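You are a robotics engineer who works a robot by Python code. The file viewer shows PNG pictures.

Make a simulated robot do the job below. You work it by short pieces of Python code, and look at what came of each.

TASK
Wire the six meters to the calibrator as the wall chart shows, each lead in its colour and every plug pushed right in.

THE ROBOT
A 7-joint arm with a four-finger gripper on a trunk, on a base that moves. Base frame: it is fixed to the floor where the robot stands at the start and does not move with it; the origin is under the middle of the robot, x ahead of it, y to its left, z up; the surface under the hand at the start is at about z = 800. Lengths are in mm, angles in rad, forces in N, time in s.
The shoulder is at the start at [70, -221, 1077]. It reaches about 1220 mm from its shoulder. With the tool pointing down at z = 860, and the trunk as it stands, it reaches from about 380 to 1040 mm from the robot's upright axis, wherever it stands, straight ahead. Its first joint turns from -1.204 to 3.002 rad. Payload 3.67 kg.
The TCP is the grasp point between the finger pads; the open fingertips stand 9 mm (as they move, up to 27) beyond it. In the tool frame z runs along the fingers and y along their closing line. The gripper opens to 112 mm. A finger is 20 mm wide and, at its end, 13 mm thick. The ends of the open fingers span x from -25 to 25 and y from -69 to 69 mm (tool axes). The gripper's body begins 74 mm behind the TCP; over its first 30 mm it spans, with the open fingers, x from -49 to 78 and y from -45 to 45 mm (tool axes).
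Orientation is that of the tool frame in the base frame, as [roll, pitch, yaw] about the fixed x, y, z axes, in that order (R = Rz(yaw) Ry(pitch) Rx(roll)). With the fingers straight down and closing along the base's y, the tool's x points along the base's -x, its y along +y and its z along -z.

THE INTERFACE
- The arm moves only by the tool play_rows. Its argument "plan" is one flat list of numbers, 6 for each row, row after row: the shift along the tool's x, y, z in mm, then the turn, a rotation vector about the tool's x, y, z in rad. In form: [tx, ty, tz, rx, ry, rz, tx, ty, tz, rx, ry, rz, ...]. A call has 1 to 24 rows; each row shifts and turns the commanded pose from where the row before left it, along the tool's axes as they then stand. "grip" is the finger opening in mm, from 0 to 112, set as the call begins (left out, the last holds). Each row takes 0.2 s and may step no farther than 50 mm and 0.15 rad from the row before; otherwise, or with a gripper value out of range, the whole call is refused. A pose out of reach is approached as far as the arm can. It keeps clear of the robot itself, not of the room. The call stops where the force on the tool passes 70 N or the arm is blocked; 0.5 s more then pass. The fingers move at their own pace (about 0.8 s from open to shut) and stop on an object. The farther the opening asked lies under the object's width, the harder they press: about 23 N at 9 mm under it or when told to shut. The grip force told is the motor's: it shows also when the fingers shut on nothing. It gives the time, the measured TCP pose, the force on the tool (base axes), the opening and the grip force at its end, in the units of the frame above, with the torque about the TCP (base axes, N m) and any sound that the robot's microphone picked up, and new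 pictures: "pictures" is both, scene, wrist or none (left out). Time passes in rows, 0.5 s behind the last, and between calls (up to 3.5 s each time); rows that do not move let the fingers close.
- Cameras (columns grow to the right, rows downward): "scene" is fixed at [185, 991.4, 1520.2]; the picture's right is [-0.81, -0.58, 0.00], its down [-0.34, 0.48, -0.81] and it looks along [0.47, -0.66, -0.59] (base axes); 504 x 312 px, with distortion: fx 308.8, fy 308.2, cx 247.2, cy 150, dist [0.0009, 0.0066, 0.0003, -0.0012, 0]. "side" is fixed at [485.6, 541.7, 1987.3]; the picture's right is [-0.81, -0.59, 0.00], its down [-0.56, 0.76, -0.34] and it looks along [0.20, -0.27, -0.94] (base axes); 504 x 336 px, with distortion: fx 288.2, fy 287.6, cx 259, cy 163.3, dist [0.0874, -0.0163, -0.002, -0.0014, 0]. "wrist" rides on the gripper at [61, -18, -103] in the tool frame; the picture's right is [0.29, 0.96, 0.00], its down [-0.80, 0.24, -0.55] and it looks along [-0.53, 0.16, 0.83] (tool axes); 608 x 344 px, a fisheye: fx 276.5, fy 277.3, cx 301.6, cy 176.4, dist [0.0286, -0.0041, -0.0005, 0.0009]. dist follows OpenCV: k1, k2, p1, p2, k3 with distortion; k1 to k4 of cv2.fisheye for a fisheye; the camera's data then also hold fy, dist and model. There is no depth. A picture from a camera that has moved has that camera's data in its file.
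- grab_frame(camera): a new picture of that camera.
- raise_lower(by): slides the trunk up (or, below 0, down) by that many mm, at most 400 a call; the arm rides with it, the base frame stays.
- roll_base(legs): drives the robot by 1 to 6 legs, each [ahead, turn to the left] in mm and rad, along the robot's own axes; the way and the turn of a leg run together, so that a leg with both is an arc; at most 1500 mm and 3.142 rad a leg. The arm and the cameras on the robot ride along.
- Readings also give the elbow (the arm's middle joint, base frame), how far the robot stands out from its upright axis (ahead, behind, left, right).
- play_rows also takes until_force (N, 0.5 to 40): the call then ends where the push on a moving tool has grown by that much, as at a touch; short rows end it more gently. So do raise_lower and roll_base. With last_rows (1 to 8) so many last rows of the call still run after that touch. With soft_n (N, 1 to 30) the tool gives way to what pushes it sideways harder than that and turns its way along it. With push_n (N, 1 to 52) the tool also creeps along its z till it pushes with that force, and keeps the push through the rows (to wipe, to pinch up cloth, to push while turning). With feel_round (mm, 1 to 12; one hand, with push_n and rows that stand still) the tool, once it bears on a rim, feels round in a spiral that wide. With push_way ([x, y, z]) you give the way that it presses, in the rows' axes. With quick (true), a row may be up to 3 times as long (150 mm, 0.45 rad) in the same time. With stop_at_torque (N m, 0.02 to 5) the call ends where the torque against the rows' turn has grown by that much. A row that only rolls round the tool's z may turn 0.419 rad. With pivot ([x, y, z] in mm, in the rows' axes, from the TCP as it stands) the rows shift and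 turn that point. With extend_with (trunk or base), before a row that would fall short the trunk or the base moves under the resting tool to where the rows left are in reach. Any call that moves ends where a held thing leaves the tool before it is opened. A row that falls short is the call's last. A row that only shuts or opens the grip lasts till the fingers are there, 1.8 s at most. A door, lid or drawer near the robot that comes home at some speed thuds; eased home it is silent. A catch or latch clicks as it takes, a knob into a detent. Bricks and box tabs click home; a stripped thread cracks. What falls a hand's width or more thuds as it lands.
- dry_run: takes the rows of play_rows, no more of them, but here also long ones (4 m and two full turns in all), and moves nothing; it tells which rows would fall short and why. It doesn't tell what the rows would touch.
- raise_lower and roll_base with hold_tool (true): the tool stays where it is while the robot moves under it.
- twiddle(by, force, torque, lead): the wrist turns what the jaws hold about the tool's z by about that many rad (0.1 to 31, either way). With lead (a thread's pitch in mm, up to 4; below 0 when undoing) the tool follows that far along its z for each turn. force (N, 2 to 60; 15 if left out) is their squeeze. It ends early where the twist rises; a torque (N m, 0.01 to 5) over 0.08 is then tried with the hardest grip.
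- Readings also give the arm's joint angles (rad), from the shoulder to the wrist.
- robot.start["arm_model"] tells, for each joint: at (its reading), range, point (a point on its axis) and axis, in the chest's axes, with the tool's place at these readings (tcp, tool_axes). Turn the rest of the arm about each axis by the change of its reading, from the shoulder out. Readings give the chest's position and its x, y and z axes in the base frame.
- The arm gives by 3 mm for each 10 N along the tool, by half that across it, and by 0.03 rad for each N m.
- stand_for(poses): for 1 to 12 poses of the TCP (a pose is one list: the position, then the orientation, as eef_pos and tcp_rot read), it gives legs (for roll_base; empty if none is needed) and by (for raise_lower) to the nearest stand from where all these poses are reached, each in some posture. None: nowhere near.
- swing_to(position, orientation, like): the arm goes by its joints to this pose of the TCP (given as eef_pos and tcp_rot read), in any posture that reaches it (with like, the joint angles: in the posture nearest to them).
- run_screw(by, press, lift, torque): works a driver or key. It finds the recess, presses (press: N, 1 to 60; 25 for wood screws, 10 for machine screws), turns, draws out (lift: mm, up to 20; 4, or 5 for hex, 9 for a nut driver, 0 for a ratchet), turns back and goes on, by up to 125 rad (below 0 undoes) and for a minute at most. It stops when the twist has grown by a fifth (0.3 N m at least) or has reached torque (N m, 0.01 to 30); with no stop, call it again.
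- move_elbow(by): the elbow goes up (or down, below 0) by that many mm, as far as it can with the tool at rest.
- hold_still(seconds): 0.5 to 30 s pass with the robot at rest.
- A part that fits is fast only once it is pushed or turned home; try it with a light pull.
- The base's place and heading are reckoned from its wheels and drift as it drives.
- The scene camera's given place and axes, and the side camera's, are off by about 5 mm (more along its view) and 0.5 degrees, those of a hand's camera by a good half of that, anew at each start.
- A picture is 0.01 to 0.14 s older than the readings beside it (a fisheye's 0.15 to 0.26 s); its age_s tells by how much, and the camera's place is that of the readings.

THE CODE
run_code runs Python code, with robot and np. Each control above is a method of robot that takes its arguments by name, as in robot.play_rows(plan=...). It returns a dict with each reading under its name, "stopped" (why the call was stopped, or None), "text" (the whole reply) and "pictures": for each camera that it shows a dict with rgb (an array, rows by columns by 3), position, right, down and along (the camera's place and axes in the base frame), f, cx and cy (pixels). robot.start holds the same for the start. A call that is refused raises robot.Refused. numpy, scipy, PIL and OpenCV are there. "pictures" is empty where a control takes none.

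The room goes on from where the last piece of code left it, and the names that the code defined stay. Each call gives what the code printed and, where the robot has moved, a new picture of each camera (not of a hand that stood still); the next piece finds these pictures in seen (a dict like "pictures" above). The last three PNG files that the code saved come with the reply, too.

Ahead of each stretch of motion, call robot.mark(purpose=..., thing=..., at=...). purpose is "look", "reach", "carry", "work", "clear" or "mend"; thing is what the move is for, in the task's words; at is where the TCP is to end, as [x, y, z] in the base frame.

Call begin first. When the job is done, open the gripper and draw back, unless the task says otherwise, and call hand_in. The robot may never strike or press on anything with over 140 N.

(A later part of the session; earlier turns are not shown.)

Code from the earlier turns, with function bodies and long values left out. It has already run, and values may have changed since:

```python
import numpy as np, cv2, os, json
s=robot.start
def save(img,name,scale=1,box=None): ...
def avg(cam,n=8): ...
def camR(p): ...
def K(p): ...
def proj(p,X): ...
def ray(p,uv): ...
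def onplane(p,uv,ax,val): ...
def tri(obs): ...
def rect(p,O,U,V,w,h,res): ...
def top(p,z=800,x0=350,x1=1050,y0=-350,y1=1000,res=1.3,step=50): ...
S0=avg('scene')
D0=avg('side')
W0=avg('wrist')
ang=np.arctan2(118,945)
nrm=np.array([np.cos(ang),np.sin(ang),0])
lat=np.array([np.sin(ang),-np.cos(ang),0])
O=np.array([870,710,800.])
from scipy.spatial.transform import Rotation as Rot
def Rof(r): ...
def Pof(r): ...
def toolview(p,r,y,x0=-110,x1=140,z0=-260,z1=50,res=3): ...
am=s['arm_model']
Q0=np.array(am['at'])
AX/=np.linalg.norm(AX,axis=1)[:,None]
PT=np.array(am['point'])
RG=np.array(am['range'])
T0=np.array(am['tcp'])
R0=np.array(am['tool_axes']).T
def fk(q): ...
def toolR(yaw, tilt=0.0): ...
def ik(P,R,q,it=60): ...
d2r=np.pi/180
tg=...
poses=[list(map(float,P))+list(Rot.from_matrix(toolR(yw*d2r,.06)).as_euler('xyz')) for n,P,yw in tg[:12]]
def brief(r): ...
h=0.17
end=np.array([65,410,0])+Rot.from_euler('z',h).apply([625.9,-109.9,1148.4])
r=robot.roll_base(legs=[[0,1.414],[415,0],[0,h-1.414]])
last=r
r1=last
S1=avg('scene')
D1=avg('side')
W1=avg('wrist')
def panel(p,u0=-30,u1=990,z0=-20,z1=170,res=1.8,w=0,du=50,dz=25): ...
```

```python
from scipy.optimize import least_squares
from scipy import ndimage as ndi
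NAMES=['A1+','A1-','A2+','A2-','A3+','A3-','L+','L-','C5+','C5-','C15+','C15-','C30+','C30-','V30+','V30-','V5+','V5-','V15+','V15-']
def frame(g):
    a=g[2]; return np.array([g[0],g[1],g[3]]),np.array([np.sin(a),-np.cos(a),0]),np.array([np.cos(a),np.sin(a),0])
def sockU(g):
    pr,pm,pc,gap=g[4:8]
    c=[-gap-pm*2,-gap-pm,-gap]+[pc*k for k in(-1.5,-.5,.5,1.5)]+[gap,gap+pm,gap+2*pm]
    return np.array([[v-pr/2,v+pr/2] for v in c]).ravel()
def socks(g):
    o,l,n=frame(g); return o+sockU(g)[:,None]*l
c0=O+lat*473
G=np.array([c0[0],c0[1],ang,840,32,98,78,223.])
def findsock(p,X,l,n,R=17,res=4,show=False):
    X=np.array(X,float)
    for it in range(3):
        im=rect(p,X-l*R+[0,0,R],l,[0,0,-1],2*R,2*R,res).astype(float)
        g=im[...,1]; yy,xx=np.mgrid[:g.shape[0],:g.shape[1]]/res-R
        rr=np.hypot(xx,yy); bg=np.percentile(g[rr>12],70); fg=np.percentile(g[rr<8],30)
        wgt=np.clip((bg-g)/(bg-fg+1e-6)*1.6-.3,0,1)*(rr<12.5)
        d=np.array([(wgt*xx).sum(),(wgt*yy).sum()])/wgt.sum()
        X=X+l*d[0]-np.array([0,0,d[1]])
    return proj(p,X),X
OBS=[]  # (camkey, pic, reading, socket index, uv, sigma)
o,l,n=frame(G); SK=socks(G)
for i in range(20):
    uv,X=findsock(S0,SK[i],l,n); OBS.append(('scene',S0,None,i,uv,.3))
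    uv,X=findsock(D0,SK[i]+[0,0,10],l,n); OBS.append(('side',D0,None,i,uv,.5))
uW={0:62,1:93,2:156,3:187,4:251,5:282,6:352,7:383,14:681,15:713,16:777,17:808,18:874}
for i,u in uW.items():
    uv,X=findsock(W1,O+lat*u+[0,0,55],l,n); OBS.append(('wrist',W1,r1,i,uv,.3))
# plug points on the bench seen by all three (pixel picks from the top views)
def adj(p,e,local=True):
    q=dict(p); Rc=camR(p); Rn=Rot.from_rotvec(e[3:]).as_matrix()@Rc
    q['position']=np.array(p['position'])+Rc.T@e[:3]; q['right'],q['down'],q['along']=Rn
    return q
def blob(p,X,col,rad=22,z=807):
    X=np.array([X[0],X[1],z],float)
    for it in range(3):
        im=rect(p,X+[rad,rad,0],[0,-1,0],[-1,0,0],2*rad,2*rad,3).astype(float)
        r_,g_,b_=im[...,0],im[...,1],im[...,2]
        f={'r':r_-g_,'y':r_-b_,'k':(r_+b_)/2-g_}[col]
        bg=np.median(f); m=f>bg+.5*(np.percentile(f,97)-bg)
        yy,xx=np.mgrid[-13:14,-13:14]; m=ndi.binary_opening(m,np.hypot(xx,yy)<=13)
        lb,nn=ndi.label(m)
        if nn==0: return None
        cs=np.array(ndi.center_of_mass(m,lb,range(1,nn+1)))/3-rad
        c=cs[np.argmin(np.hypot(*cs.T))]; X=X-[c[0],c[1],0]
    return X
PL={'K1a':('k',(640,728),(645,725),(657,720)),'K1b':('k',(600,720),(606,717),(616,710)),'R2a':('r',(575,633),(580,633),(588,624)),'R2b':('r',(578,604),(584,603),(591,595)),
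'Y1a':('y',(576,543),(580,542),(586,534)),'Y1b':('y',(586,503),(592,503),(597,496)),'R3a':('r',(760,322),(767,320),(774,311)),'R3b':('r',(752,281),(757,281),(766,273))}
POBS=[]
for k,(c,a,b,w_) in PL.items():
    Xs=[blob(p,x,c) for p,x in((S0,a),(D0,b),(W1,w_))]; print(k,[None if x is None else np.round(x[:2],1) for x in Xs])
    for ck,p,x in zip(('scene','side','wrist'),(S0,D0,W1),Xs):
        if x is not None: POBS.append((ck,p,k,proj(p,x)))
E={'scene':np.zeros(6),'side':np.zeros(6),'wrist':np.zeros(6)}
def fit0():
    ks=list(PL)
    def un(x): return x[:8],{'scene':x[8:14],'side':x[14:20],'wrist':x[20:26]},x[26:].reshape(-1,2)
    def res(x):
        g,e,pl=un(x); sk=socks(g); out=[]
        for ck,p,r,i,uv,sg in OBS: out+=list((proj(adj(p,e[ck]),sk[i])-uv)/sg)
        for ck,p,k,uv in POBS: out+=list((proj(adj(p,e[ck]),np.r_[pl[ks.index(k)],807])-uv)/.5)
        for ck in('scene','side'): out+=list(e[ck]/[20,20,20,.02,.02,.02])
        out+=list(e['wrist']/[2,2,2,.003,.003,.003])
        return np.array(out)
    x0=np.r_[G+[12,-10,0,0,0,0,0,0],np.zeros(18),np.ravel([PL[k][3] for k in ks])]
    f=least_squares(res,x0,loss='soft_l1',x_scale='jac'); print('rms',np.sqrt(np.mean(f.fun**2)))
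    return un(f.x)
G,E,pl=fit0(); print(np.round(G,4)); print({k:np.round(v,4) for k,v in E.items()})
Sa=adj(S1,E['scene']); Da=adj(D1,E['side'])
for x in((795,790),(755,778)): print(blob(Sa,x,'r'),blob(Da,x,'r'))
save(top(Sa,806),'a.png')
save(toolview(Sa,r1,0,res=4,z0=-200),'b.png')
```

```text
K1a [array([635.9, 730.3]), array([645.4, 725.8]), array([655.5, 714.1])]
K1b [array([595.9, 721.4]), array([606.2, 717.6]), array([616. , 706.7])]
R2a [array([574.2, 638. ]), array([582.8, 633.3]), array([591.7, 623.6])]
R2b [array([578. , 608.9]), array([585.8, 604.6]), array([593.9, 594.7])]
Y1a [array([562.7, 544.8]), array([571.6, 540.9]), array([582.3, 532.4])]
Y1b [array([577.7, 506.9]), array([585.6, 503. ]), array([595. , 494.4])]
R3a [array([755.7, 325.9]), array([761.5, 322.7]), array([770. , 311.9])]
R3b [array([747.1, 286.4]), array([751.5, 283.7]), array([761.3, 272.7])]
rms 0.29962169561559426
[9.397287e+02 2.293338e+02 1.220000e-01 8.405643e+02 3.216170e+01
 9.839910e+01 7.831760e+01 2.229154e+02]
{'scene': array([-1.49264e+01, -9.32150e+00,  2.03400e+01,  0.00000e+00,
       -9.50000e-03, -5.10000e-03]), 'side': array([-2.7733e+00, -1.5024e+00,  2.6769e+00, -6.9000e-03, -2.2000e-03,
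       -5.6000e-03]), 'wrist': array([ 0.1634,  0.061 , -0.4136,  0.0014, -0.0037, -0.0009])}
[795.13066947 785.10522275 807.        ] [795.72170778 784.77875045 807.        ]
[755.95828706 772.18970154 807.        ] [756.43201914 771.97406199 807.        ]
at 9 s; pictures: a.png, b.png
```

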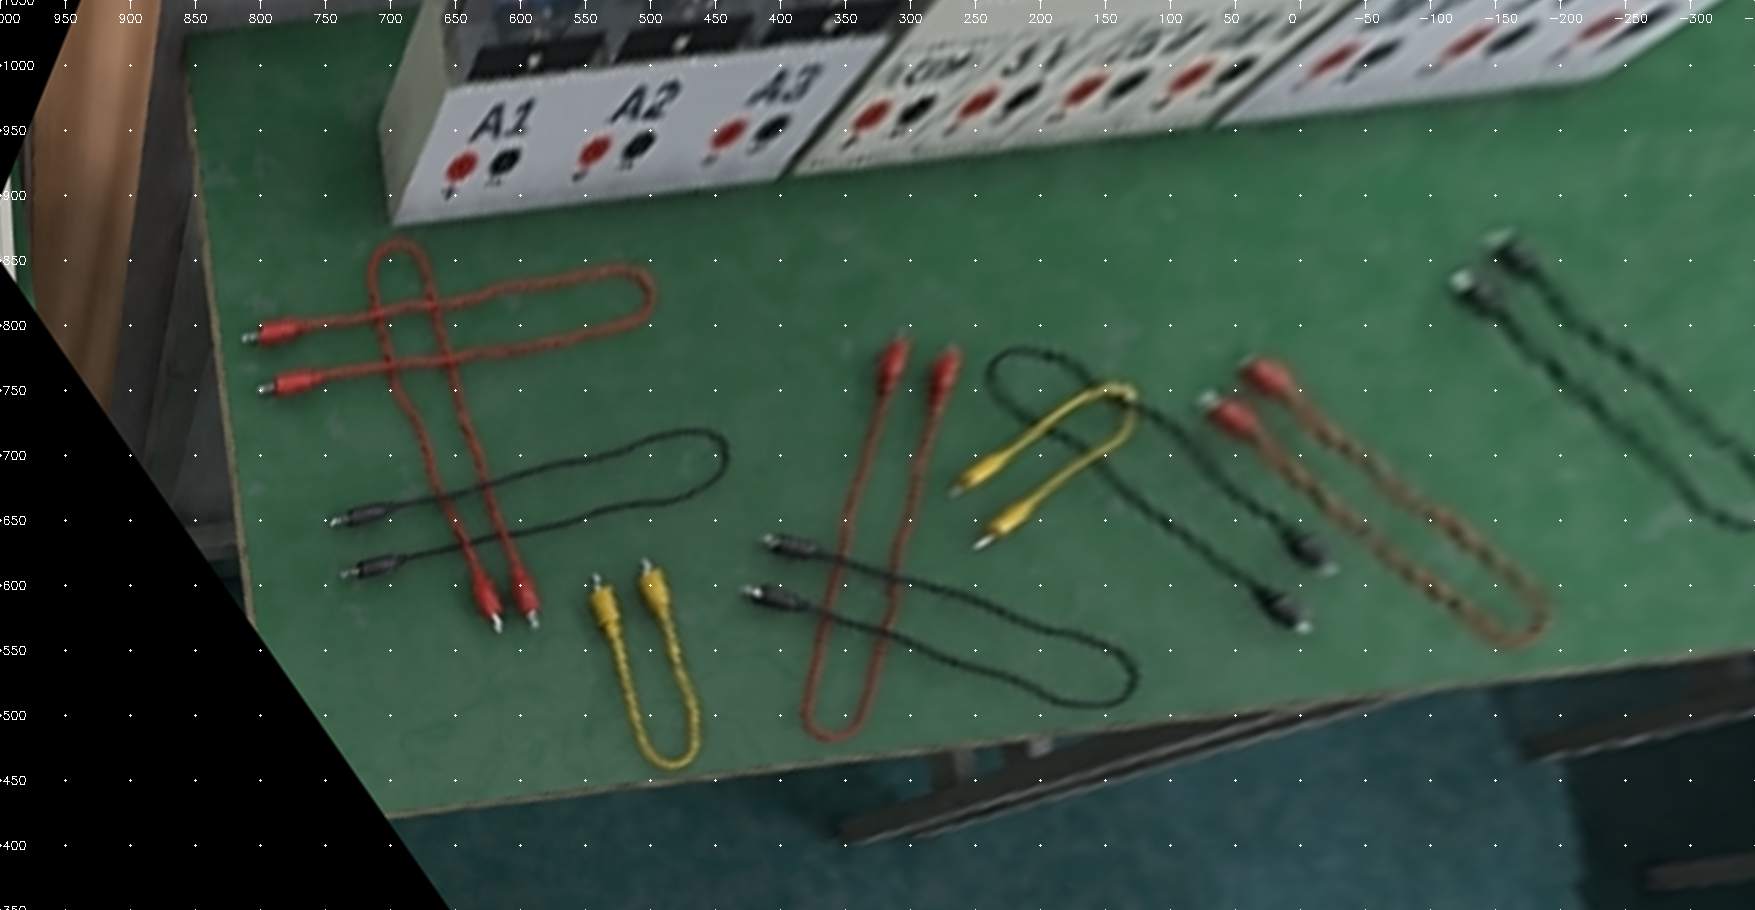

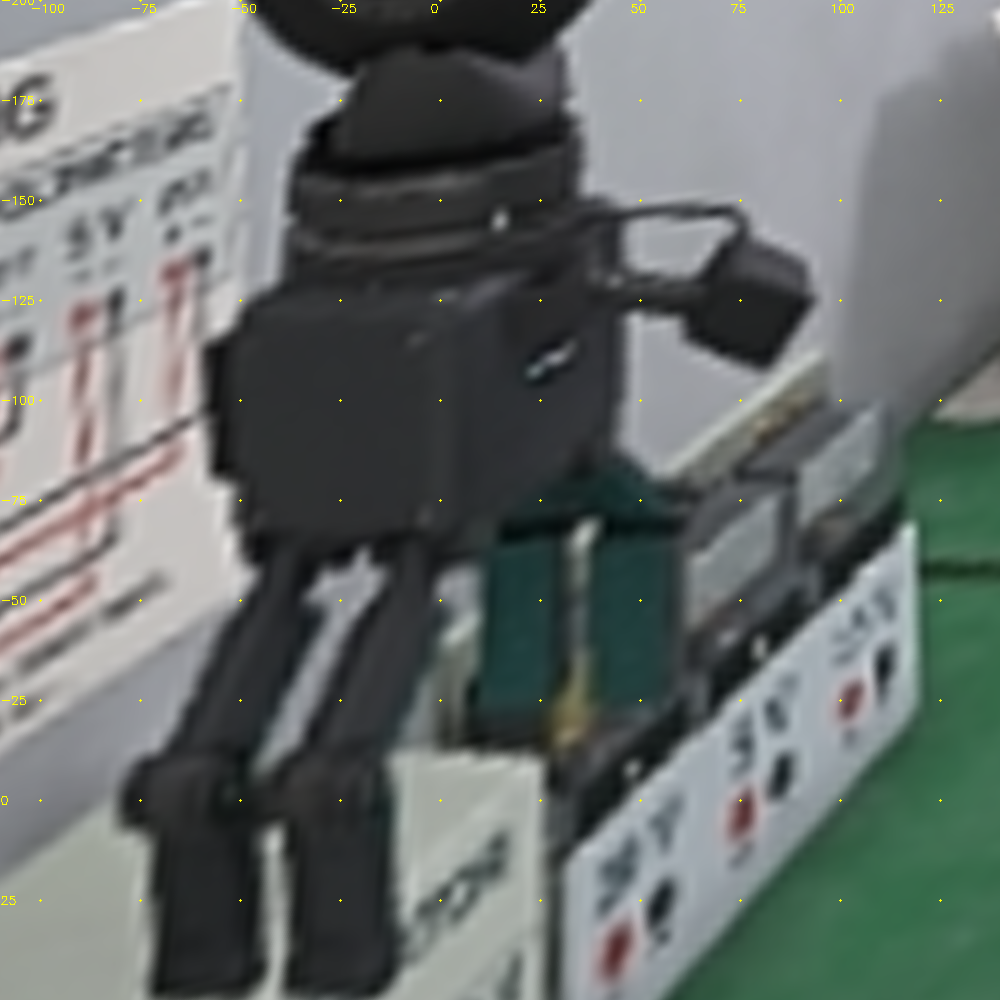

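```python
from scipy.interpolate import BSpline
def hv(a): return np.array([np.cos(a),np.sin(a),0.])
UP=np.array([0,0,1.])
def yawtilt(R,near=0.):
    y=R[:,1]; yaw=np.arctan2(-y[0],y[1]); yaw=near+(yaw-near+np.pi)%(2*np.pi)-np.pi
    return yaw,np.arctan2(R[:,2]@hv(yaw),-R[2,2])
ST={'yaw':0.176}
def now():
    R=Rof(last); yw,tl=yawtilt(R,ST['yaw']); return Pof(last),R,yw,tl
def to_rows(P,R,poses):
    rows=[]
    for p,r in poses:
        rows+=list(R.T@(p-P))+list(Rot.from_matrix(R.T@r).as_rotvec()); P,R=p,r
    return [float(v) for v in rows]
def curve(ctrl,yaw,tilt,vmax=42,wmax=.14,turn=(0.08,.9),nmin=2,start=None,nmax=24):
    P,R,y0,t0=start or now()
    C=np.array([P]+[np.array(c,float) for c in ctrl]); k=min(3,len(C)-1)
    kn=np.r_[np.zeros(k),np.linspace(0,1,len(C)-k+1),np.ones(k)]
    pts=BSpline(kn,C,k)(np.linspace(0,1,600)); sl=np.r_[0,np.cumsum(np.linalg.norm(np.diff(pts,axis=0),axis=1))]+np.arange(600)*1e-9
    err=Rot.from_matrix(toolR(y0,t0).T@R).as_rotvec()
    def prof(t,a):
        t=np.clip(t,0,1); return np.where(t<a,t*t/(2*a),np.where(t>1-a,1-a-(1-t)**2/(2*a),t-a/2))/(1-a)
    for N in range(nmin,80):
        t=np.arange(1,N+1)/N; f=prof(t,min(.3,3/N)); g=prof((t-turn[0])/(turn[1]-turn[0]),min(.2,1.5/N))
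        ps=[(np.array([np.interp(a*sl[-1],sl,pts[:,j]) for j in range(3)]),toolR(y0+(yaw-y0)*b,t0+(tilt-t0)*b)@Rot.from_rotvec(err*(1-b)).as_matrix()) for a,b in zip(f,g)]
        rows=np.array(to_rows(P,R,ps)).reshape(-1,6)
        if np.linalg.norm(rows[:,:3],axis=1).max()<=vmax and np.linalg.norm(rows[:,3:],axis=1).max()<=wmax: break
    return rows,ps
LOG=[]
def play(rows,**kw):
    global last
    rows=np.array(rows,float).reshape(-1,6)
    nch=int(np.ceil(len(rows)/24))
    for ch in np.array_split(rows,nch):
        last=robot.play_rows(plan=[float(v) for v in ch.ravel()],**kw)
        ST['yaw']=yawtilt(Rof(last),ST['yaw']+(-ch[:,5].sum()))[0]; LOG.append({k:v for k,v in last.items() if k!='pictures'})
        if last['stopped']: break
    return last
def dry(rows):
    rows=np.array(rows,float).reshape(-1,6)
    if len(rows)>24:
        m=int(np.ceil(len(rows)/24)); out=[]
        for i in range(0,len(rows),m):
            P=np.zeros(3);R=np.eye(3)
            for r_ in rows[i:i+m]: P=P+R@r_[:3]; R=R@Rot.from_rotvec(r_[3:]).as_matrix()
            out.append(np.r_[P,Rot.from_matrix(R).as_rotvec()])
        rows=np.array(out)
    return robot.dry_run(plan=[float(v) for v in rows.ravel()])['text']
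yw=97.5*d2r; cen=np.array([795.4,785,807.]); H=cen-hv(yw)*24; H[2]=882
rows,ps=curve([[740,600,1100],H+[-10,-20,130],H],yw,0.)
print(len(rows),dry(rows))
```

```text
15 every row is in reach
at 9 s; pictures: scene, wrist, side
```

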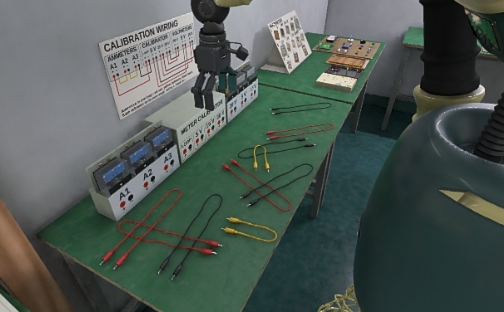

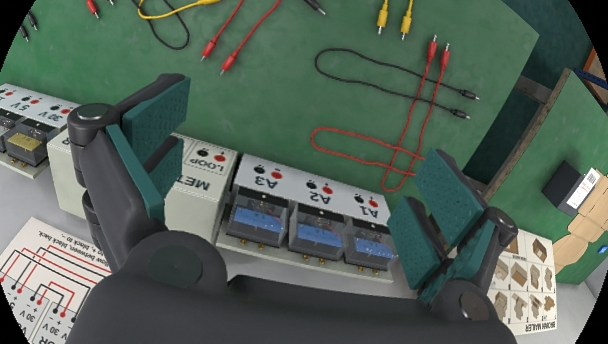

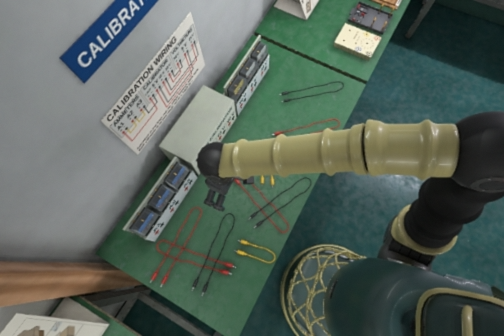

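```python
def mark(p,t,at): robot.mark(purpose=p,thing=t,at=[float(v) for v in at])
mark('reach','red lead, first plug',[H[0],H[1],828])
play(rows,grip=32); brief(last); print('aim',H,np.round(now()[2:],4))
Wh=avg('wrist',4); rh=last; Sh=avg('scene',4)
def local(p,C,yaw,half=(45,35),res=9,step=10):
    f=hv(yaw); rt=np.array([f[1],-f[0],0])
    im=rect(p,np.array(C)+f*half[0]-rt*half[1],rt,-f,2*half[1],2*half[0],res).copy()
    for a in range(-int(half[0]//step)*step,int(half[0])+1,step):
        cv2.putText(im,str(a),(0,int((half[0]-a)*res)+4),0,.4,(255,255,0),1)
        for b in range(-int(half[1]//step)*step,int(half[1])+1,step):
            cv2.circle(im,(int((b+half[1])*res),int((half[0]-a)*res)),1,(255,255,0),-1)
    for b in range(-int(half[1]//step)*step,int(half[1])+1,step): cv2.putText(im,str(b),(int((b+half[1])*res)-8,12),0,.4,(255,255,0),1)
    return im
save(Wh['rgb'],'a.png',3)
save(local(adj(Wh,E['wrist']),cen,yw,half=(45,55)),'b.png')
save(toolview(adj(Sh,E['scene']),rh,0,res=4,z0=-200),'c.png')
```

```text
{'stopped': None, 'clock': 12.8, 'eef_pos': [798.4, 760.3, 881.5], 'tcp_rot': [-3.141, 0.003, -1.441], 'wrist_force': [1.1, -0.3, -0.7], 'moment': [0.03, 0.01, -0.01], 'finger_gap': 31.6, 'gripper_force': 0.0, 'joint angles': [2.189, -0.206, 0.67, 1.335, -0.522, -0.976, -0.646]}
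["joints allow a turn about the tool's z of: [0.873, -2.618]"]
aim [798.53262861 761.20532333 882.        ] [1.7006 0.003 ]
at 13 s; pictures: scene, wrist, side, a.png, b.png, c.png
```

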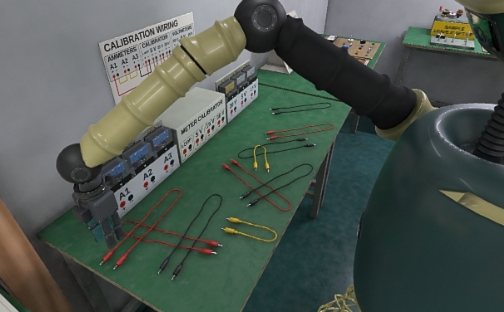

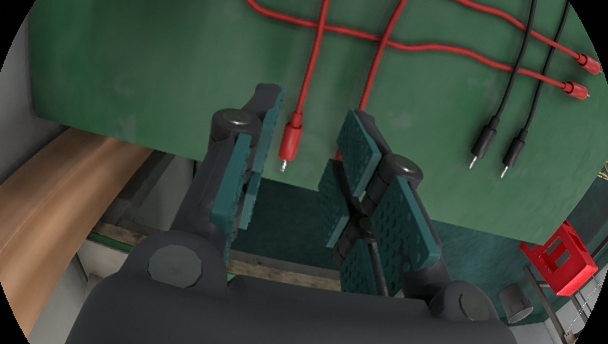

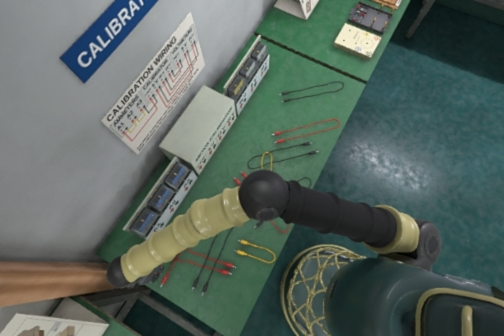

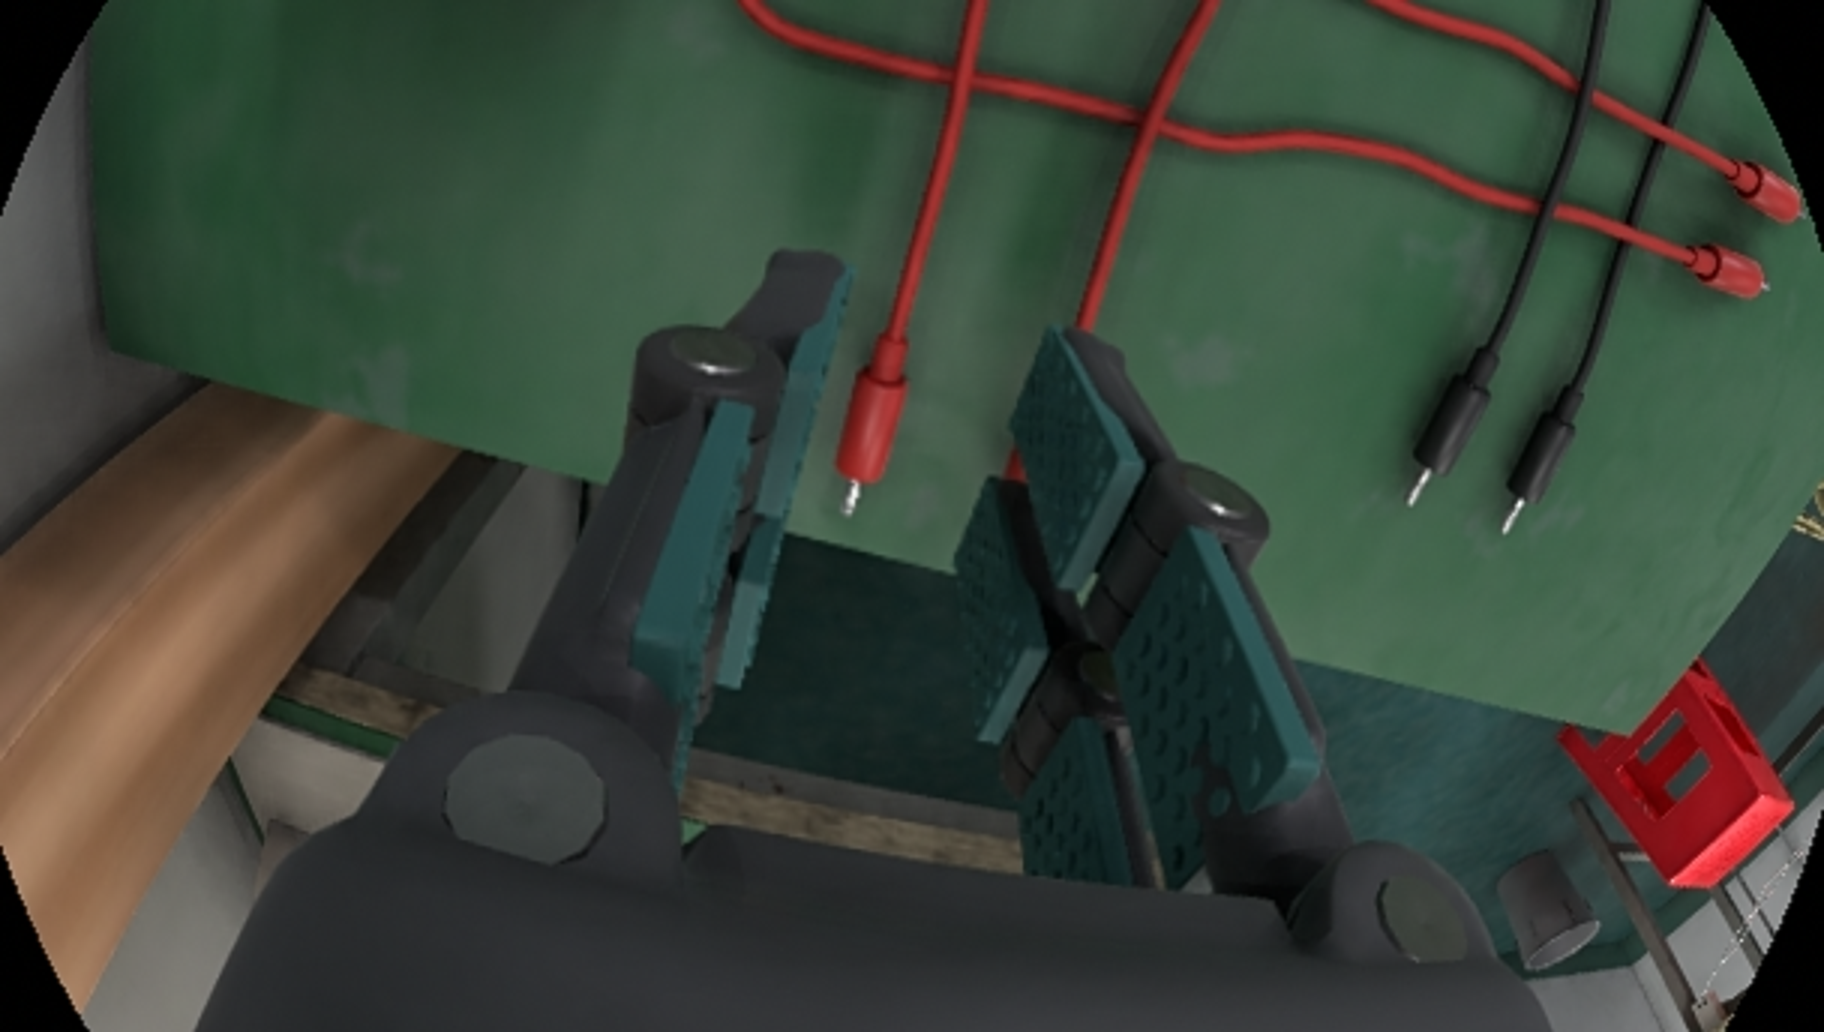

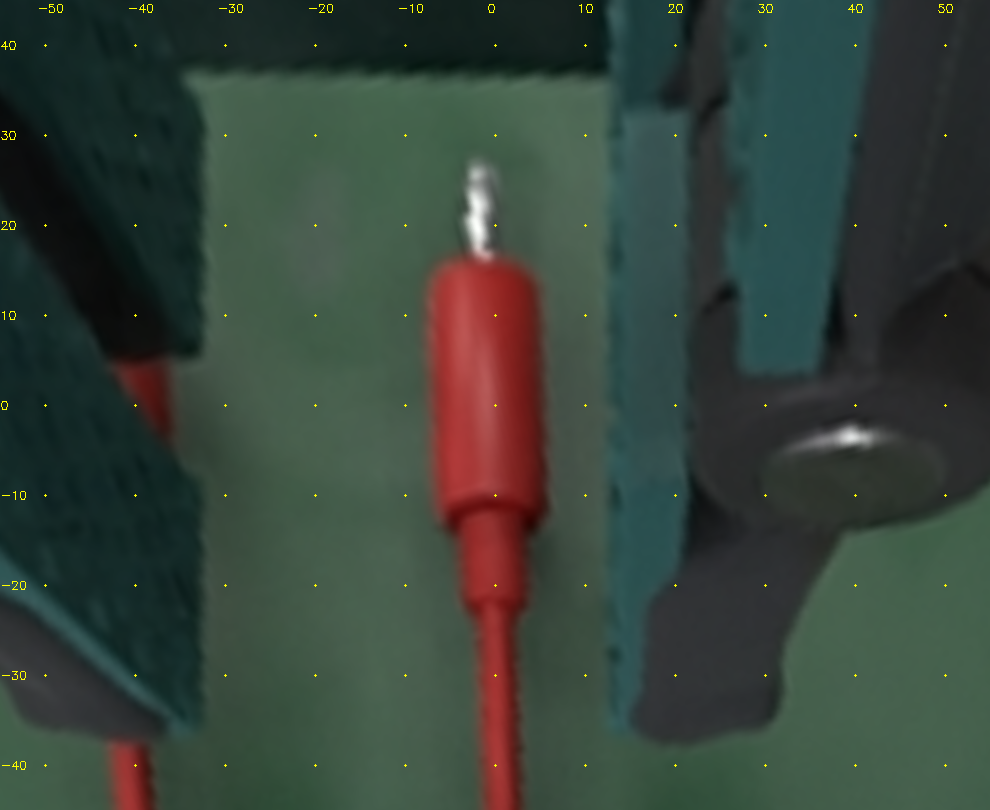

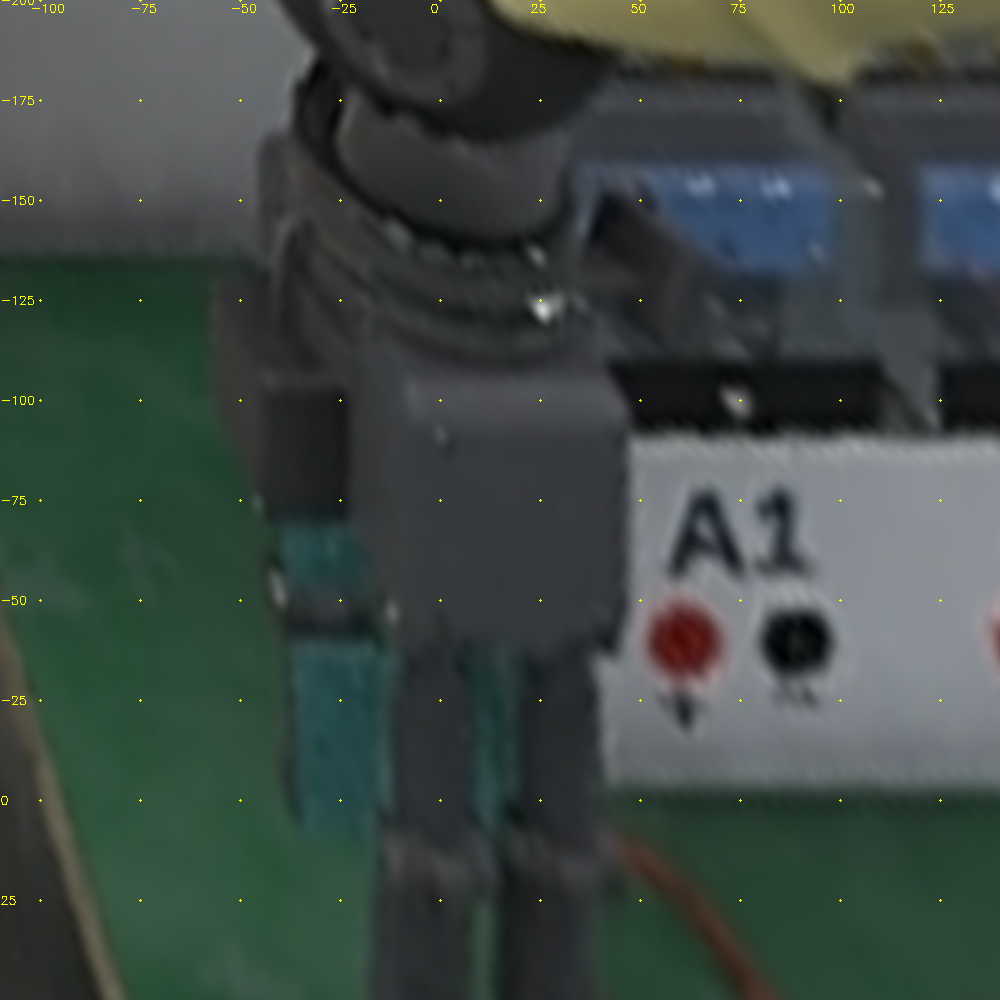

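```python
def zoom(p,box,sc,step=10,gam=1.):
    x0,y0,x1,y1=box
    jj,ii=np.meshgrid(np.arange((x1-x0)*sc),np.arange((y1-y0)*sc))
    src=(255*(p['rgb']/255.)**gam).astype(np.uint8)
    im=cv2.remap(src,(x0+jj/sc).astype(np.float32),(y0+ii/sc).astype(np.float32),cv2.INTER_CUBIC)
    for x in range(int(np.ceil(x0/step)*step),x1,step):
        cv2.putText(im,str(x),((x-x0)*sc-10,12),0,.4,(255,255,0),1)
        for y in range(int(np.ceil(y0/step)*step),y1,step): cv2.circle(im,((x-x0)*sc,(y-y0)*sc),1,(255,255,0),-1)
    for y in range(int(np.ceil(y0/step)*step),y1,step): cv2.putText(im,str(y),(0,(y-y0)*sc+4),0,.4,(255,255,0),1)
    return im
save(np.hstack([zoom(W0,(150,65,210,185),9,gam=.7),zoom(W0,(375,130,455,250),9,gam=.7)]),'a.png')
save(zoom(Wh,(240,75,390,205),9,gam=.7),'b.png')
for p,r in((W0,s),(W1,r1),(Wh,rh)):
    R=Rof(r); print(np.round(R.T@(p['position']-Pof(r)),2),np.round(camR(p)@R,4).tolist())
```

```text
[  62.11  -20.2  -103.37] [[0.2871, 0.9579, 0.0007], [-0.7989, 0.2398, -0.5515], [-0.5285, 0.1578, 0.8342]]
[  62.51  -19.54 -103.07] [[0.2873, 0.9578, 0.0013], [-0.7972, 0.2399, -0.554], [-0.531, 0.1581, 0.8325]]
[  62.07  -17.53 -104.08] [[0.2873, 0.9578, -0.0002], [-0.7979, 0.2392, -0.5533], [-0.5299, 0.1591, 0.833]]
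at 13 s; pictures: a.png, b.png
```

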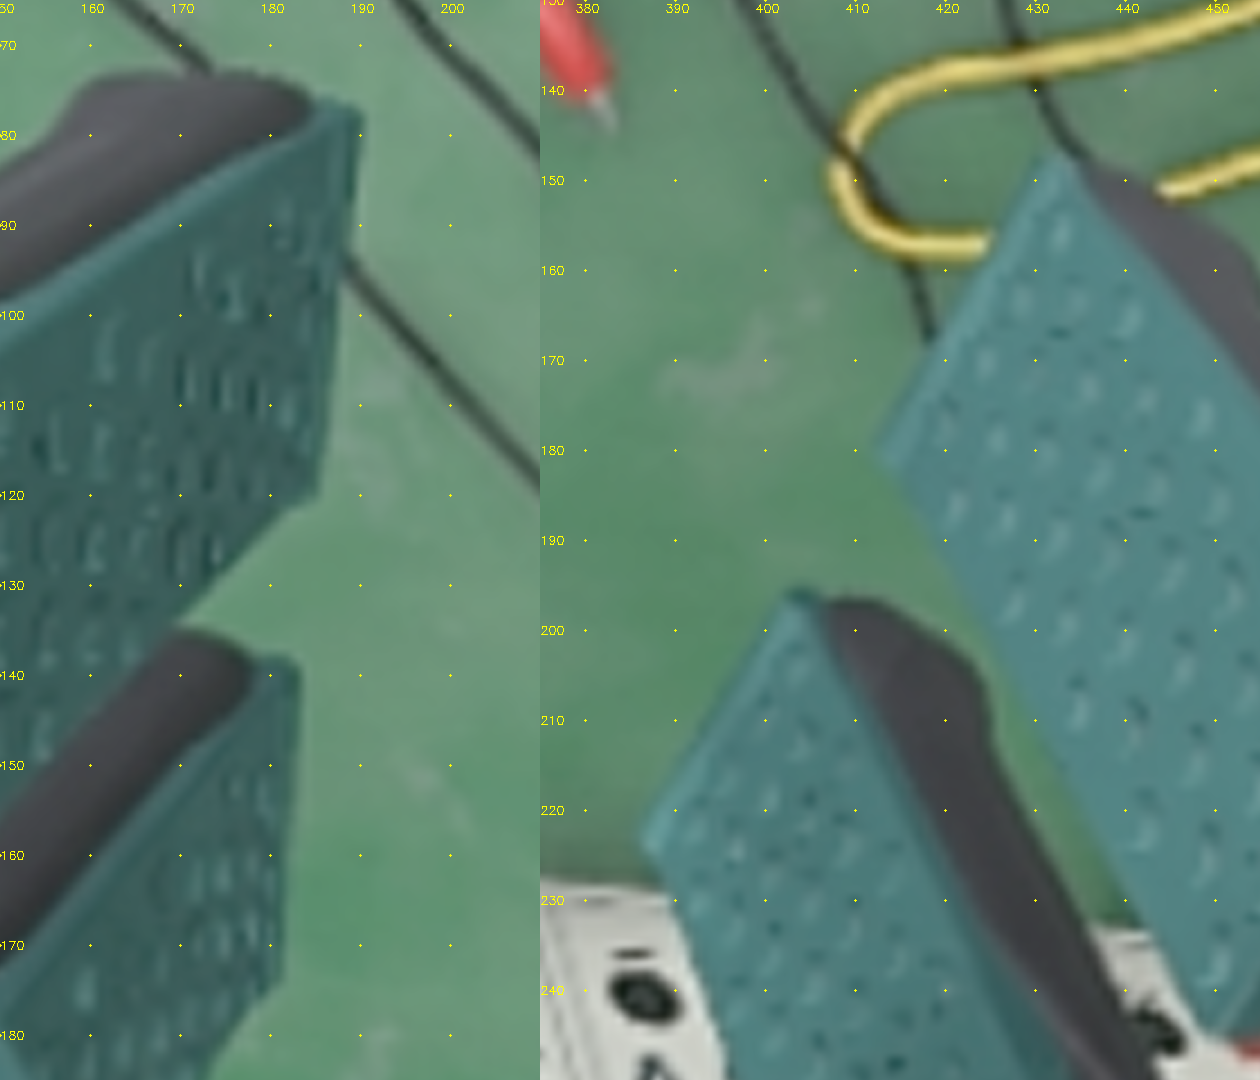

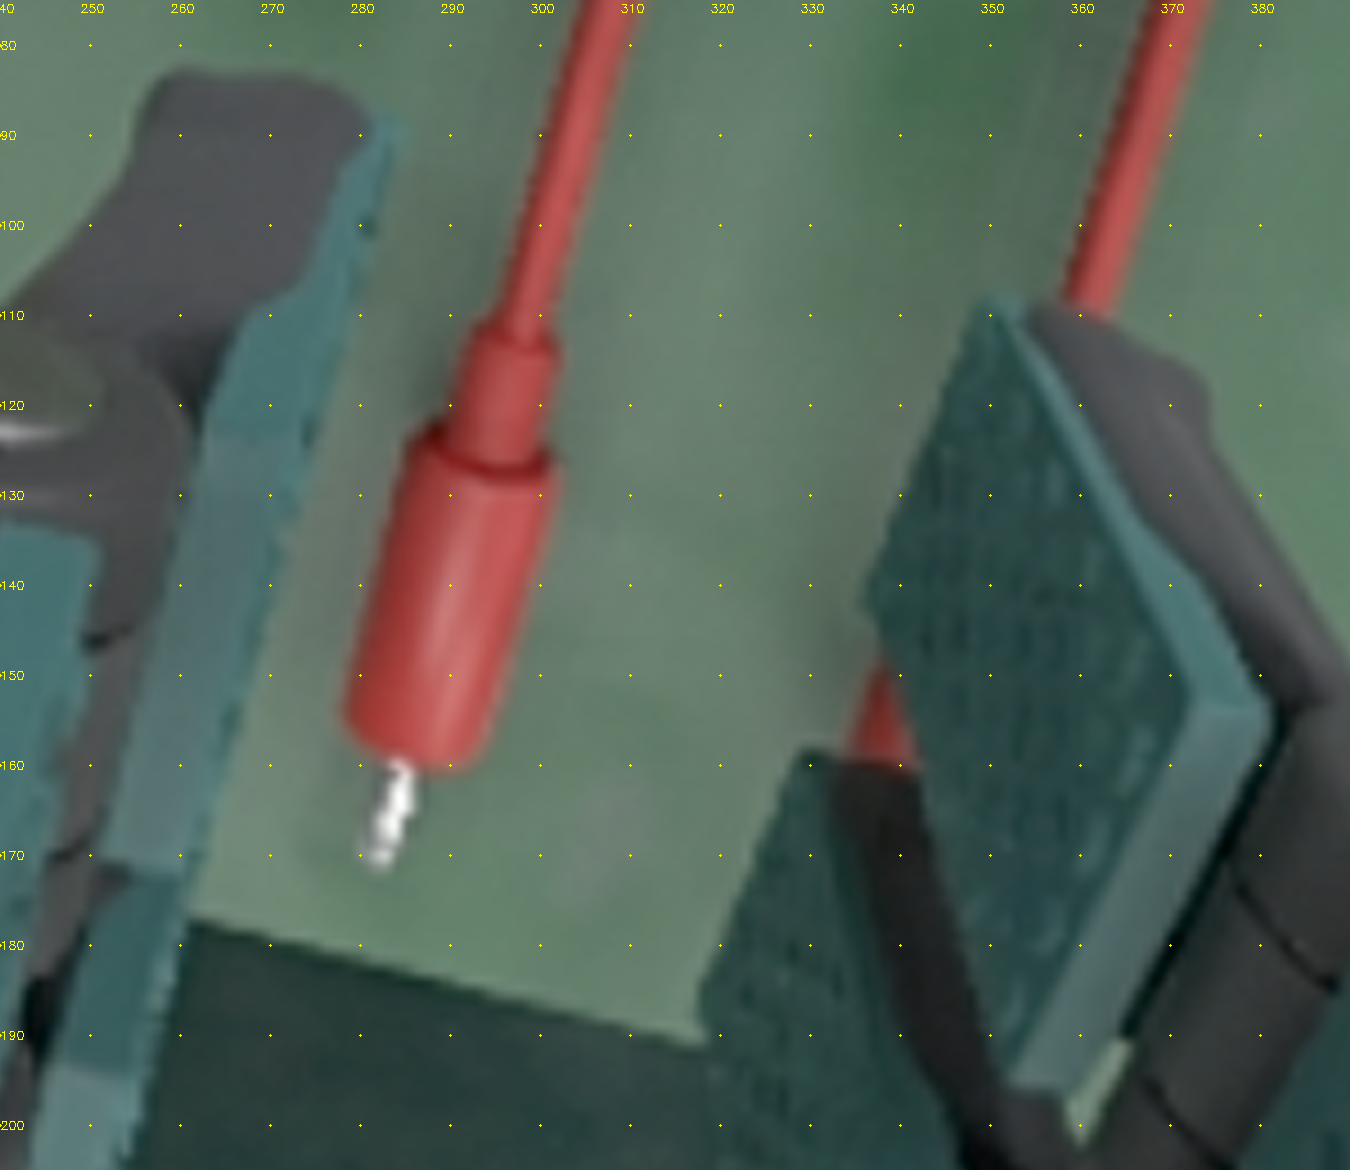

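```python
RCN=np.array([[0.2873,0.9578,0.0],[-0.7979,0.2394,-0.5532],[-0.5297,0.1589,0.8331]]); u_,_,vt=np.linalg.svd(RCN); RCN=u_@vt
PCN=np.array([61,-18,-103.])
TC={k:W0[k] for k in('f','fy','cx','cy','dist','model')}; TC.update(position=PCN,right=RCN[0],down=RCN[1],along=RCN[2])
FO=[(0,25,-1,(190.3,77.3)),(0,5,-1,(185.2,120)),(0,-5,-1,(183.6,138.3)),(0,-25,-1,(181.2,175)),
    (0,25,1,(431.5,146.3)),(0,5,1,(412.3,180.3)),(0,-5,1,(402.8,195)),(0,-25,1,(386,223.3)),
    (1,25,-1,(285,88.2)),(1,25,1,(349.2,107.5)),(1,5,1,(335.4,142.3)),(1,-5,1,(329,158)),(1,-25,1,(316.8,187.5))]
def fres(x):
    c=adj(TC,x[:6]); out=[]
    for k,xx,sg,uv in FO:
        out+=list((proj(c,[xx+np.sign(xx)*x[8]*(1 if abs(xx)>10 else -1),sg*([112.2,31.6][k]/2+x[9]),x[6+k]])-uv)/.5)
    return np.r_[out,x[:3]/2,x[3:6]/.004,(x[6]-9)/.6,x[8]/.5,x[9]/.7]
f=least_squares(fres,np.r_[np.zeros(6),9,24,0,0],x_scale='jac'); print(np.round(f.x,4),np.round(f.fun,1))
print(np.round(np.sqrt(np.diag(np.linalg.inv(f.jac.T@f.jac))),4))
EW=f.x[:6]; print(adj(TC,EW)['position'])
for p,r in((W0,s),(W1,r1),(Wh,rh)):
    Rt=camR(p).T@RCN; Pt=p['position']-Rt@PCN
    ch=np.array(r['chest axes']).T; pf,rf,_,_=fk(np.array(r['joint angles']))
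    print('cam',np.round(Pt,2),np.round(Rot.from_matrix(Rt).as_euler('xyz'),4),'eef',r['eef_pos'],r['tcp_rot'],'fk',np.round(np.array(r['chest position'])+ch@pf,1))
g=robot.grab_frame(camera='wrist'); print(g['text']); print(g['pictures']['wrist']['position'],Wh['position'],last['pictures'].keys())
```

```text
[-7.39500e-01 -1.04360e+00  1.35580e+00 -1.50000e-03  6.00000e-04
  2.00000e-04  8.84640e+00  2.67482e+01  1.64500e-01  3.66200e-01] [ 0.1 -0.6 -0.1  0.7 -0.3  1.5 -0.1 -1.5 -0.8  0.5 -0.6  0.2  1.   0.2
  0.2 -0.8  0.4 -0.3  0.  -0.8 -0.4  0.4 -0.   0.   0.4  0.4 -0.4 -0.5
  0.7 -0.4  0.1  0.  -0.3  0.3  0.5]
[0.502  0.548  0.6058 0.0035 0.0034 0.0015 0.5759 0.7033 0.0831 0.156 ]
[  60.9019542   -18.7426916  -101.29321253]
cam [ 624.63 -112.24 1148.65] [-3.1410e+00 -7.0000e-04 -3.1413e+00] eef [625.9, -109.9, 1148.4] [3.141, 0.001, -3.141] fk [ 624.7 -111.3 1147.8]
cam [ 706.24  411.74 1147.84] [-3.1413e+00  2.4000e-03 -2.9650e+00] eef [707.3, 413.6, 1147.7] [3.141, 0.001, -2.965] fk [ 708.2  413.6 1149.2]
cam [798.05 759.18 882.59] [-3.1413  0.0032 -1.4411] eef [798.4, 760.3, 881.5] [-3.141, 0.003, -1.441] fk [798.1 761.7 882. ]
taken
[823.8 700.7 985.4] [823.8 700.7 985.4] dict_keys([])
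at 13 s; pictures: none, as the robot has not moved
```

```python
DD=[]
def tpose(p):
    Rt=camR(p).T@RCN; return np.array(p['position'])-Rt@PCN,Rt
WOFF=np.array([.9,1.8,-.5])
def wcam(p,r=None):
    Pt,Rt=tpose(p); Pt=Pt+WOFF
    if r is not None: Pt=(Pt+Pof(r))/2
    c=adj(TC,EW); q=dict(p); q['position']=Pt+Rt@c['position']; q['right'],q['down'],q['along']=camR(c)@Rt.T
    q['P']=Pt; q['R']=Rt; return q
def tcam(p):
    q=adj(TC,EW); q['rgb']=p['rgb']; return q
PR,PLN,PIN=6.0,26.0,15.0
def axis_of(yaw,pitch): return np.array([np.cos(yaw)*np.cos(pitch),np.sin(yaw)*np.cos(pitch),np.sin(pitch)])
def sil(p,C,a,R=None,L=None):
    # outline points of the plug body (centre C, axis a), with outward 3D directions
    R=R or PR; L=L or PLN
    v=p['position']-C; e1=v-(v@a)*a; d=np.linalg.norm(e1); e1/=d; e2=np.cross(a,e1); ph=np.arccos(R/d)
    pts=[];out=[]
    for sg in(1,-1):
        nn=np.cos(ph)*e1+sg*np.sin(ph)*e2
        for t in np.linspace(-L/2+2,L/2-2,12): pts.append(C+a*t+R*nn); out.append(nn)
    for end in(1,-1):
        facing=(v@a-end*L/2)*end>0
        for th in(-1.1,-.85,-.6,.6,.85,1.1):
            nn=(np.cos(th)*e1*(-1 if facing else 1)+np.sin(th)*e2)
            if end==-1 and abs(th)<1: continue
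            pts.append(C+a*end*L/2+R*nn); out.append(np.cross(np.cross(a,nn),v)*1.)
            out[-1]/=np.linalg.norm(out[-1]); out[-1]*=np.sign(out[-1]@(a*end+0*nn))
    return np.array(pts),np.array(out)
def feat(p,col):
    im=p['rgb'].astype(float); r_,g_,b_=im[...,0],im[...,1],im[...,2]
    return {'r':r_-g_,'y':r_-b_+.5*(r_-g_),'k':(r_-g_)*1.5-.25*g_}[col]
def edges(p,F,pts,out,rng):
    uv=proj(p,pts); nn=proj(p,pts+out*.5)-uv; nn/=np.linalg.norm(nn,axis=1)[:,None]
    t=np.arange(-rng-1,rng+1.01,.25); sm=uv[:,None]+t[None,:,None]*nn[:,None]
    pr=ndi.map_coordinates(F,[sm[...,1],sm[...,0]],order=1,mode='nearest')
    gr=-ndi.gaussian_filter1d(pr,3,axis=1,order=1)*4; gr[:,:4]=0; gr[:,-4:]=0
    k=gr.argmax(1); st=gr.max(1); k=np.clip(k,1,len(t)-2); i=np.arange(len(k))
    den=gr[i,k-1]-2*gr[i,k]+gr[i,k+1]; dt=np.clip(np.where(abs(den)>1e-6,.5*(gr[i,k-1]-gr[i,k+1])/(den-1e-9),0),-1,1)*.25
    return uv+(t[k]+dt)[:,None]*nn,nn,st
def fitplug(p,C,yaw,col,pitch=0.,sz=.05,sp=.003,size=False,rngs=(6,4,2.5,2)):
    F=feat(p,col); x0=np.r_[C,yaw,pitch,PR,PLN]; x=x0.copy()
    for rng in rngs:
        pts,out=sil(p,x[:3],axis_of(x[3],x[4]),x[5],x[6]); e,nn,st=edges(p,F,pts,out,rng)
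        w=np.clip(st/np.median(st),0,1)
        def res(y):
            q,_=sil(p,y[:3],axis_of(y[3],y[4]),y[5],y[6])
            return np.r_[((proj(p,q)-e)*nn).sum(1)*w/.4,(y[2]-x0[2])/sz,(y[4]-x0[4])/sp,(y[5]-PR)/(3 if size else .15),(y[6]-PLN)/(5 if size else .1),(y[:2]-x0[:2])/15]
        f=least_squares(res,x,loss='cauchy',x_scale=[1,1,1,.05,.05,1,1]); x=f.x
    return x,np.sqrt(np.mean(f.fun[:len(e)]**2))*.4,e
def overlay(p,x,e=None,half=45,sc=9,gam=.75):
    a=axis_of(x[3],x[4]); c=np.round(proj(p,x[:3])).astype(int); box=(c[0]-half,c[1]-half,c[0]+half,c[1]+half)
    im=zoom(p,box,sc,gam=gam)
    def dot(uv,col): 
        for u in np.atleast_2d(uv): cv2.circle(im,tuple(np.round((u-box[:2])*sc).astype(int).tolist()),2,col,-1)
    dot(proj(p,sil(p,x[:3],a,x[5],x[6])[0]),(0,255,255)); dot(proj(p,x[:3]+a*(x[6]/2+PIN)),(255,0,255))
    if e is not None: dot(e,(0,0,255))
    return im
wc=wcam(Wh,rh)
x,rms,e=fitplug(wc,[795.4,785,806],yw,'r',size=True); print(np.round(x,3),rms,x[3]/d2r)
ims=[overlay(wc,x,e)]
print('in tool',wc['R'].T@(x[:3]-wc['P']))
x2,rms,e=fitplug(wc,[655.5,714,806],100*d2r,'k',size=True); print(np.round(x2,3),rms); ims.append(overlay(wc,x2,e))
save(np.hstack(ims),'a.png')
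```

```text
[797.164 786.213 806.      1.734  -0.      5.947  24.162] 0.08717092058213119 99.3780860102599
in tool [-25.31284734  -1.78628678  75.87423951]
[656.484 718.18  806.      1.74   -0.      6.171  25.389] 0.1793329057427907
at 13 s; pictures: a.png
```

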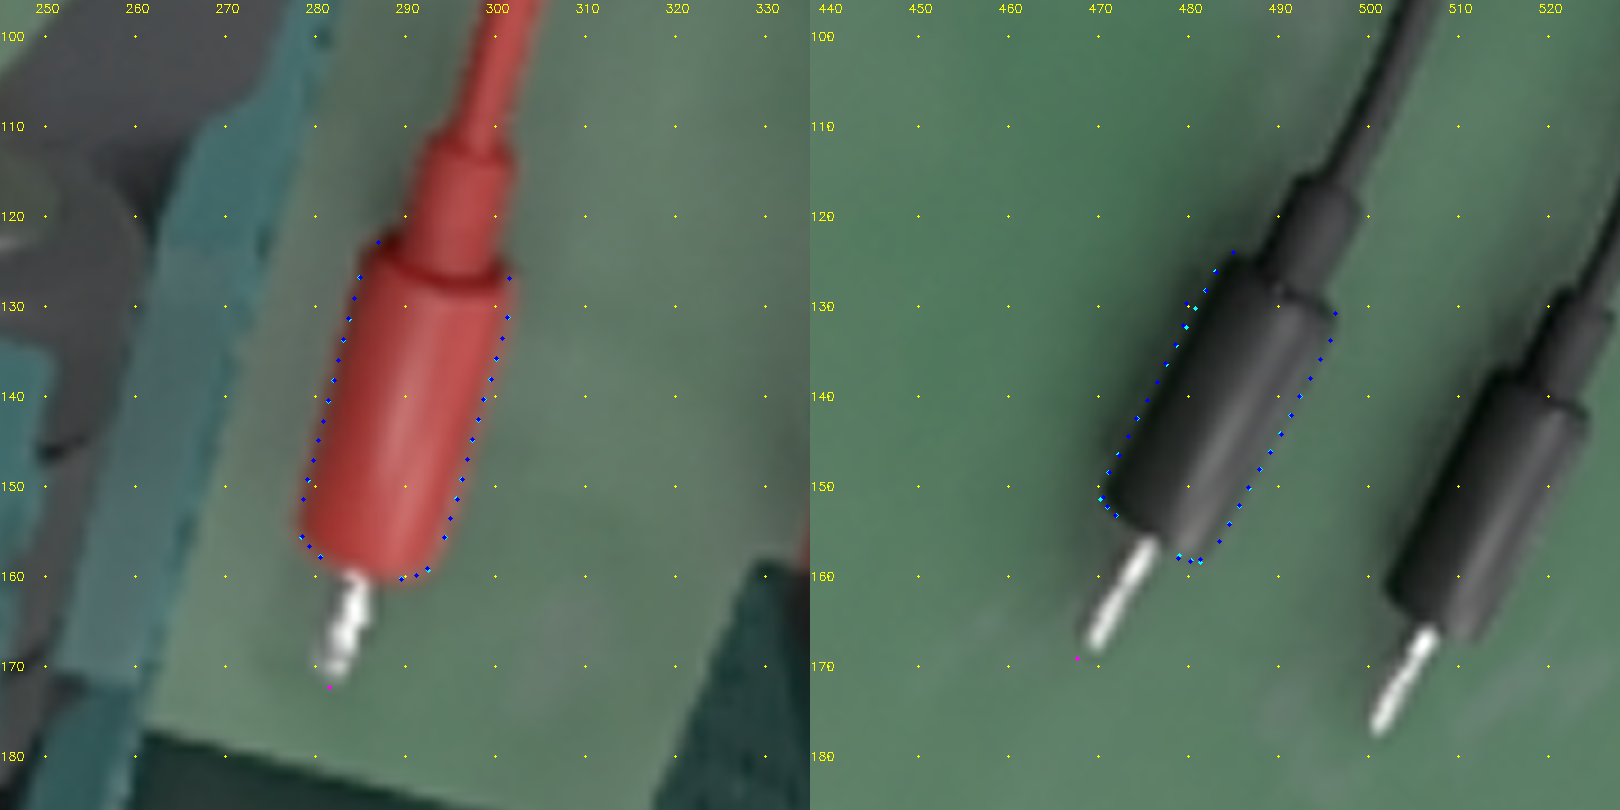

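```python
PLN=25.;PIN=14.
x,rms,e=fitplug(wc,x[:3],x[3],'r')
TIP=27.
def grasp_pose(x,d,tilt,zt=800.,clear=0.):
    R=toolR(x[3],tilt); gz=TIP-(x[2]-zt-clear-(25+25+d-PLN/2)*np.sin(tilt))/np.cos(tilt)
    return x[:3]-R@[-(25+d-PLN/2),0,gz],R
TP=2.5*d2r
Pg,Rg=grasp_pose(x,14,TP); print(Pg)
st=(wc['P'],wc['R'],*yawtilt(wc['R'],ST['yaw']))
rows,ps=curve([Pg+[0,0,25],Pg+[0,0,4]],x[3],TP,vmax=16,start=st,turn=(0,.7))
mark('reach','red lead, first plug',Pg)
play(rows); brief(last)
dn=Rg.T@[0,0,-1.]
play([list(dn)+[0,0,0]]*8,until_force=2.5); brief(last)
Wg=avg('wrist',3); print(tpose(Wg)[0]+WOFF)
```

```text
[801.71744101 758.75664608 828.06478667]
{'stopped': None, 'clock': 14.2, 'eef_pos': [801.5, 759.2, 832.5], 'tcp_rot': [3.139, 0.038, -1.412], 'wrist_force': [0.5, 0.0, 0.9], 'moment': [0.01, -0.03, -0.02], 'finger_gap': 31.6, 'gripper_force': 0.1, 'joint angles': [2.128, -0.197, 0.651, 1.347, -0.539, -0.894, -0.675]}
["joints allow a turn about the tool's z of: [1.047, -2.618]"]
{'stopped': "stopped in row 6: the force on the tool changed by as much as was asked; the commanded pose now lies on the row's line, as far along as the tool got", 'clock': 15.9, 'eef_pos': [802.5, 757.8, 827.7], 'tcp_rot': [3.14, 0.038, -1.412], 'wrist_force': [-0.7, 0.6, 1.3], 'moment': [-0.01, -0.04, -0.01], 'finger_gap': 31.6, 'gripper_force': 0.0, 'joint angles': [2.124, -0.199, 0.648, 1.346, -0.541, -0.89, -0.675]}
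["joints allow a turn about the tool's z of: [1.047, -2.618]", "stopped in row 6: the force on the tool changed by as much as was asked; the commanded pose now lies on the row's line, as far along as the tool got"]
[802.14205198 758.72004225 827.79162616]
at 16 s; pictures: scene, wrist, side
```

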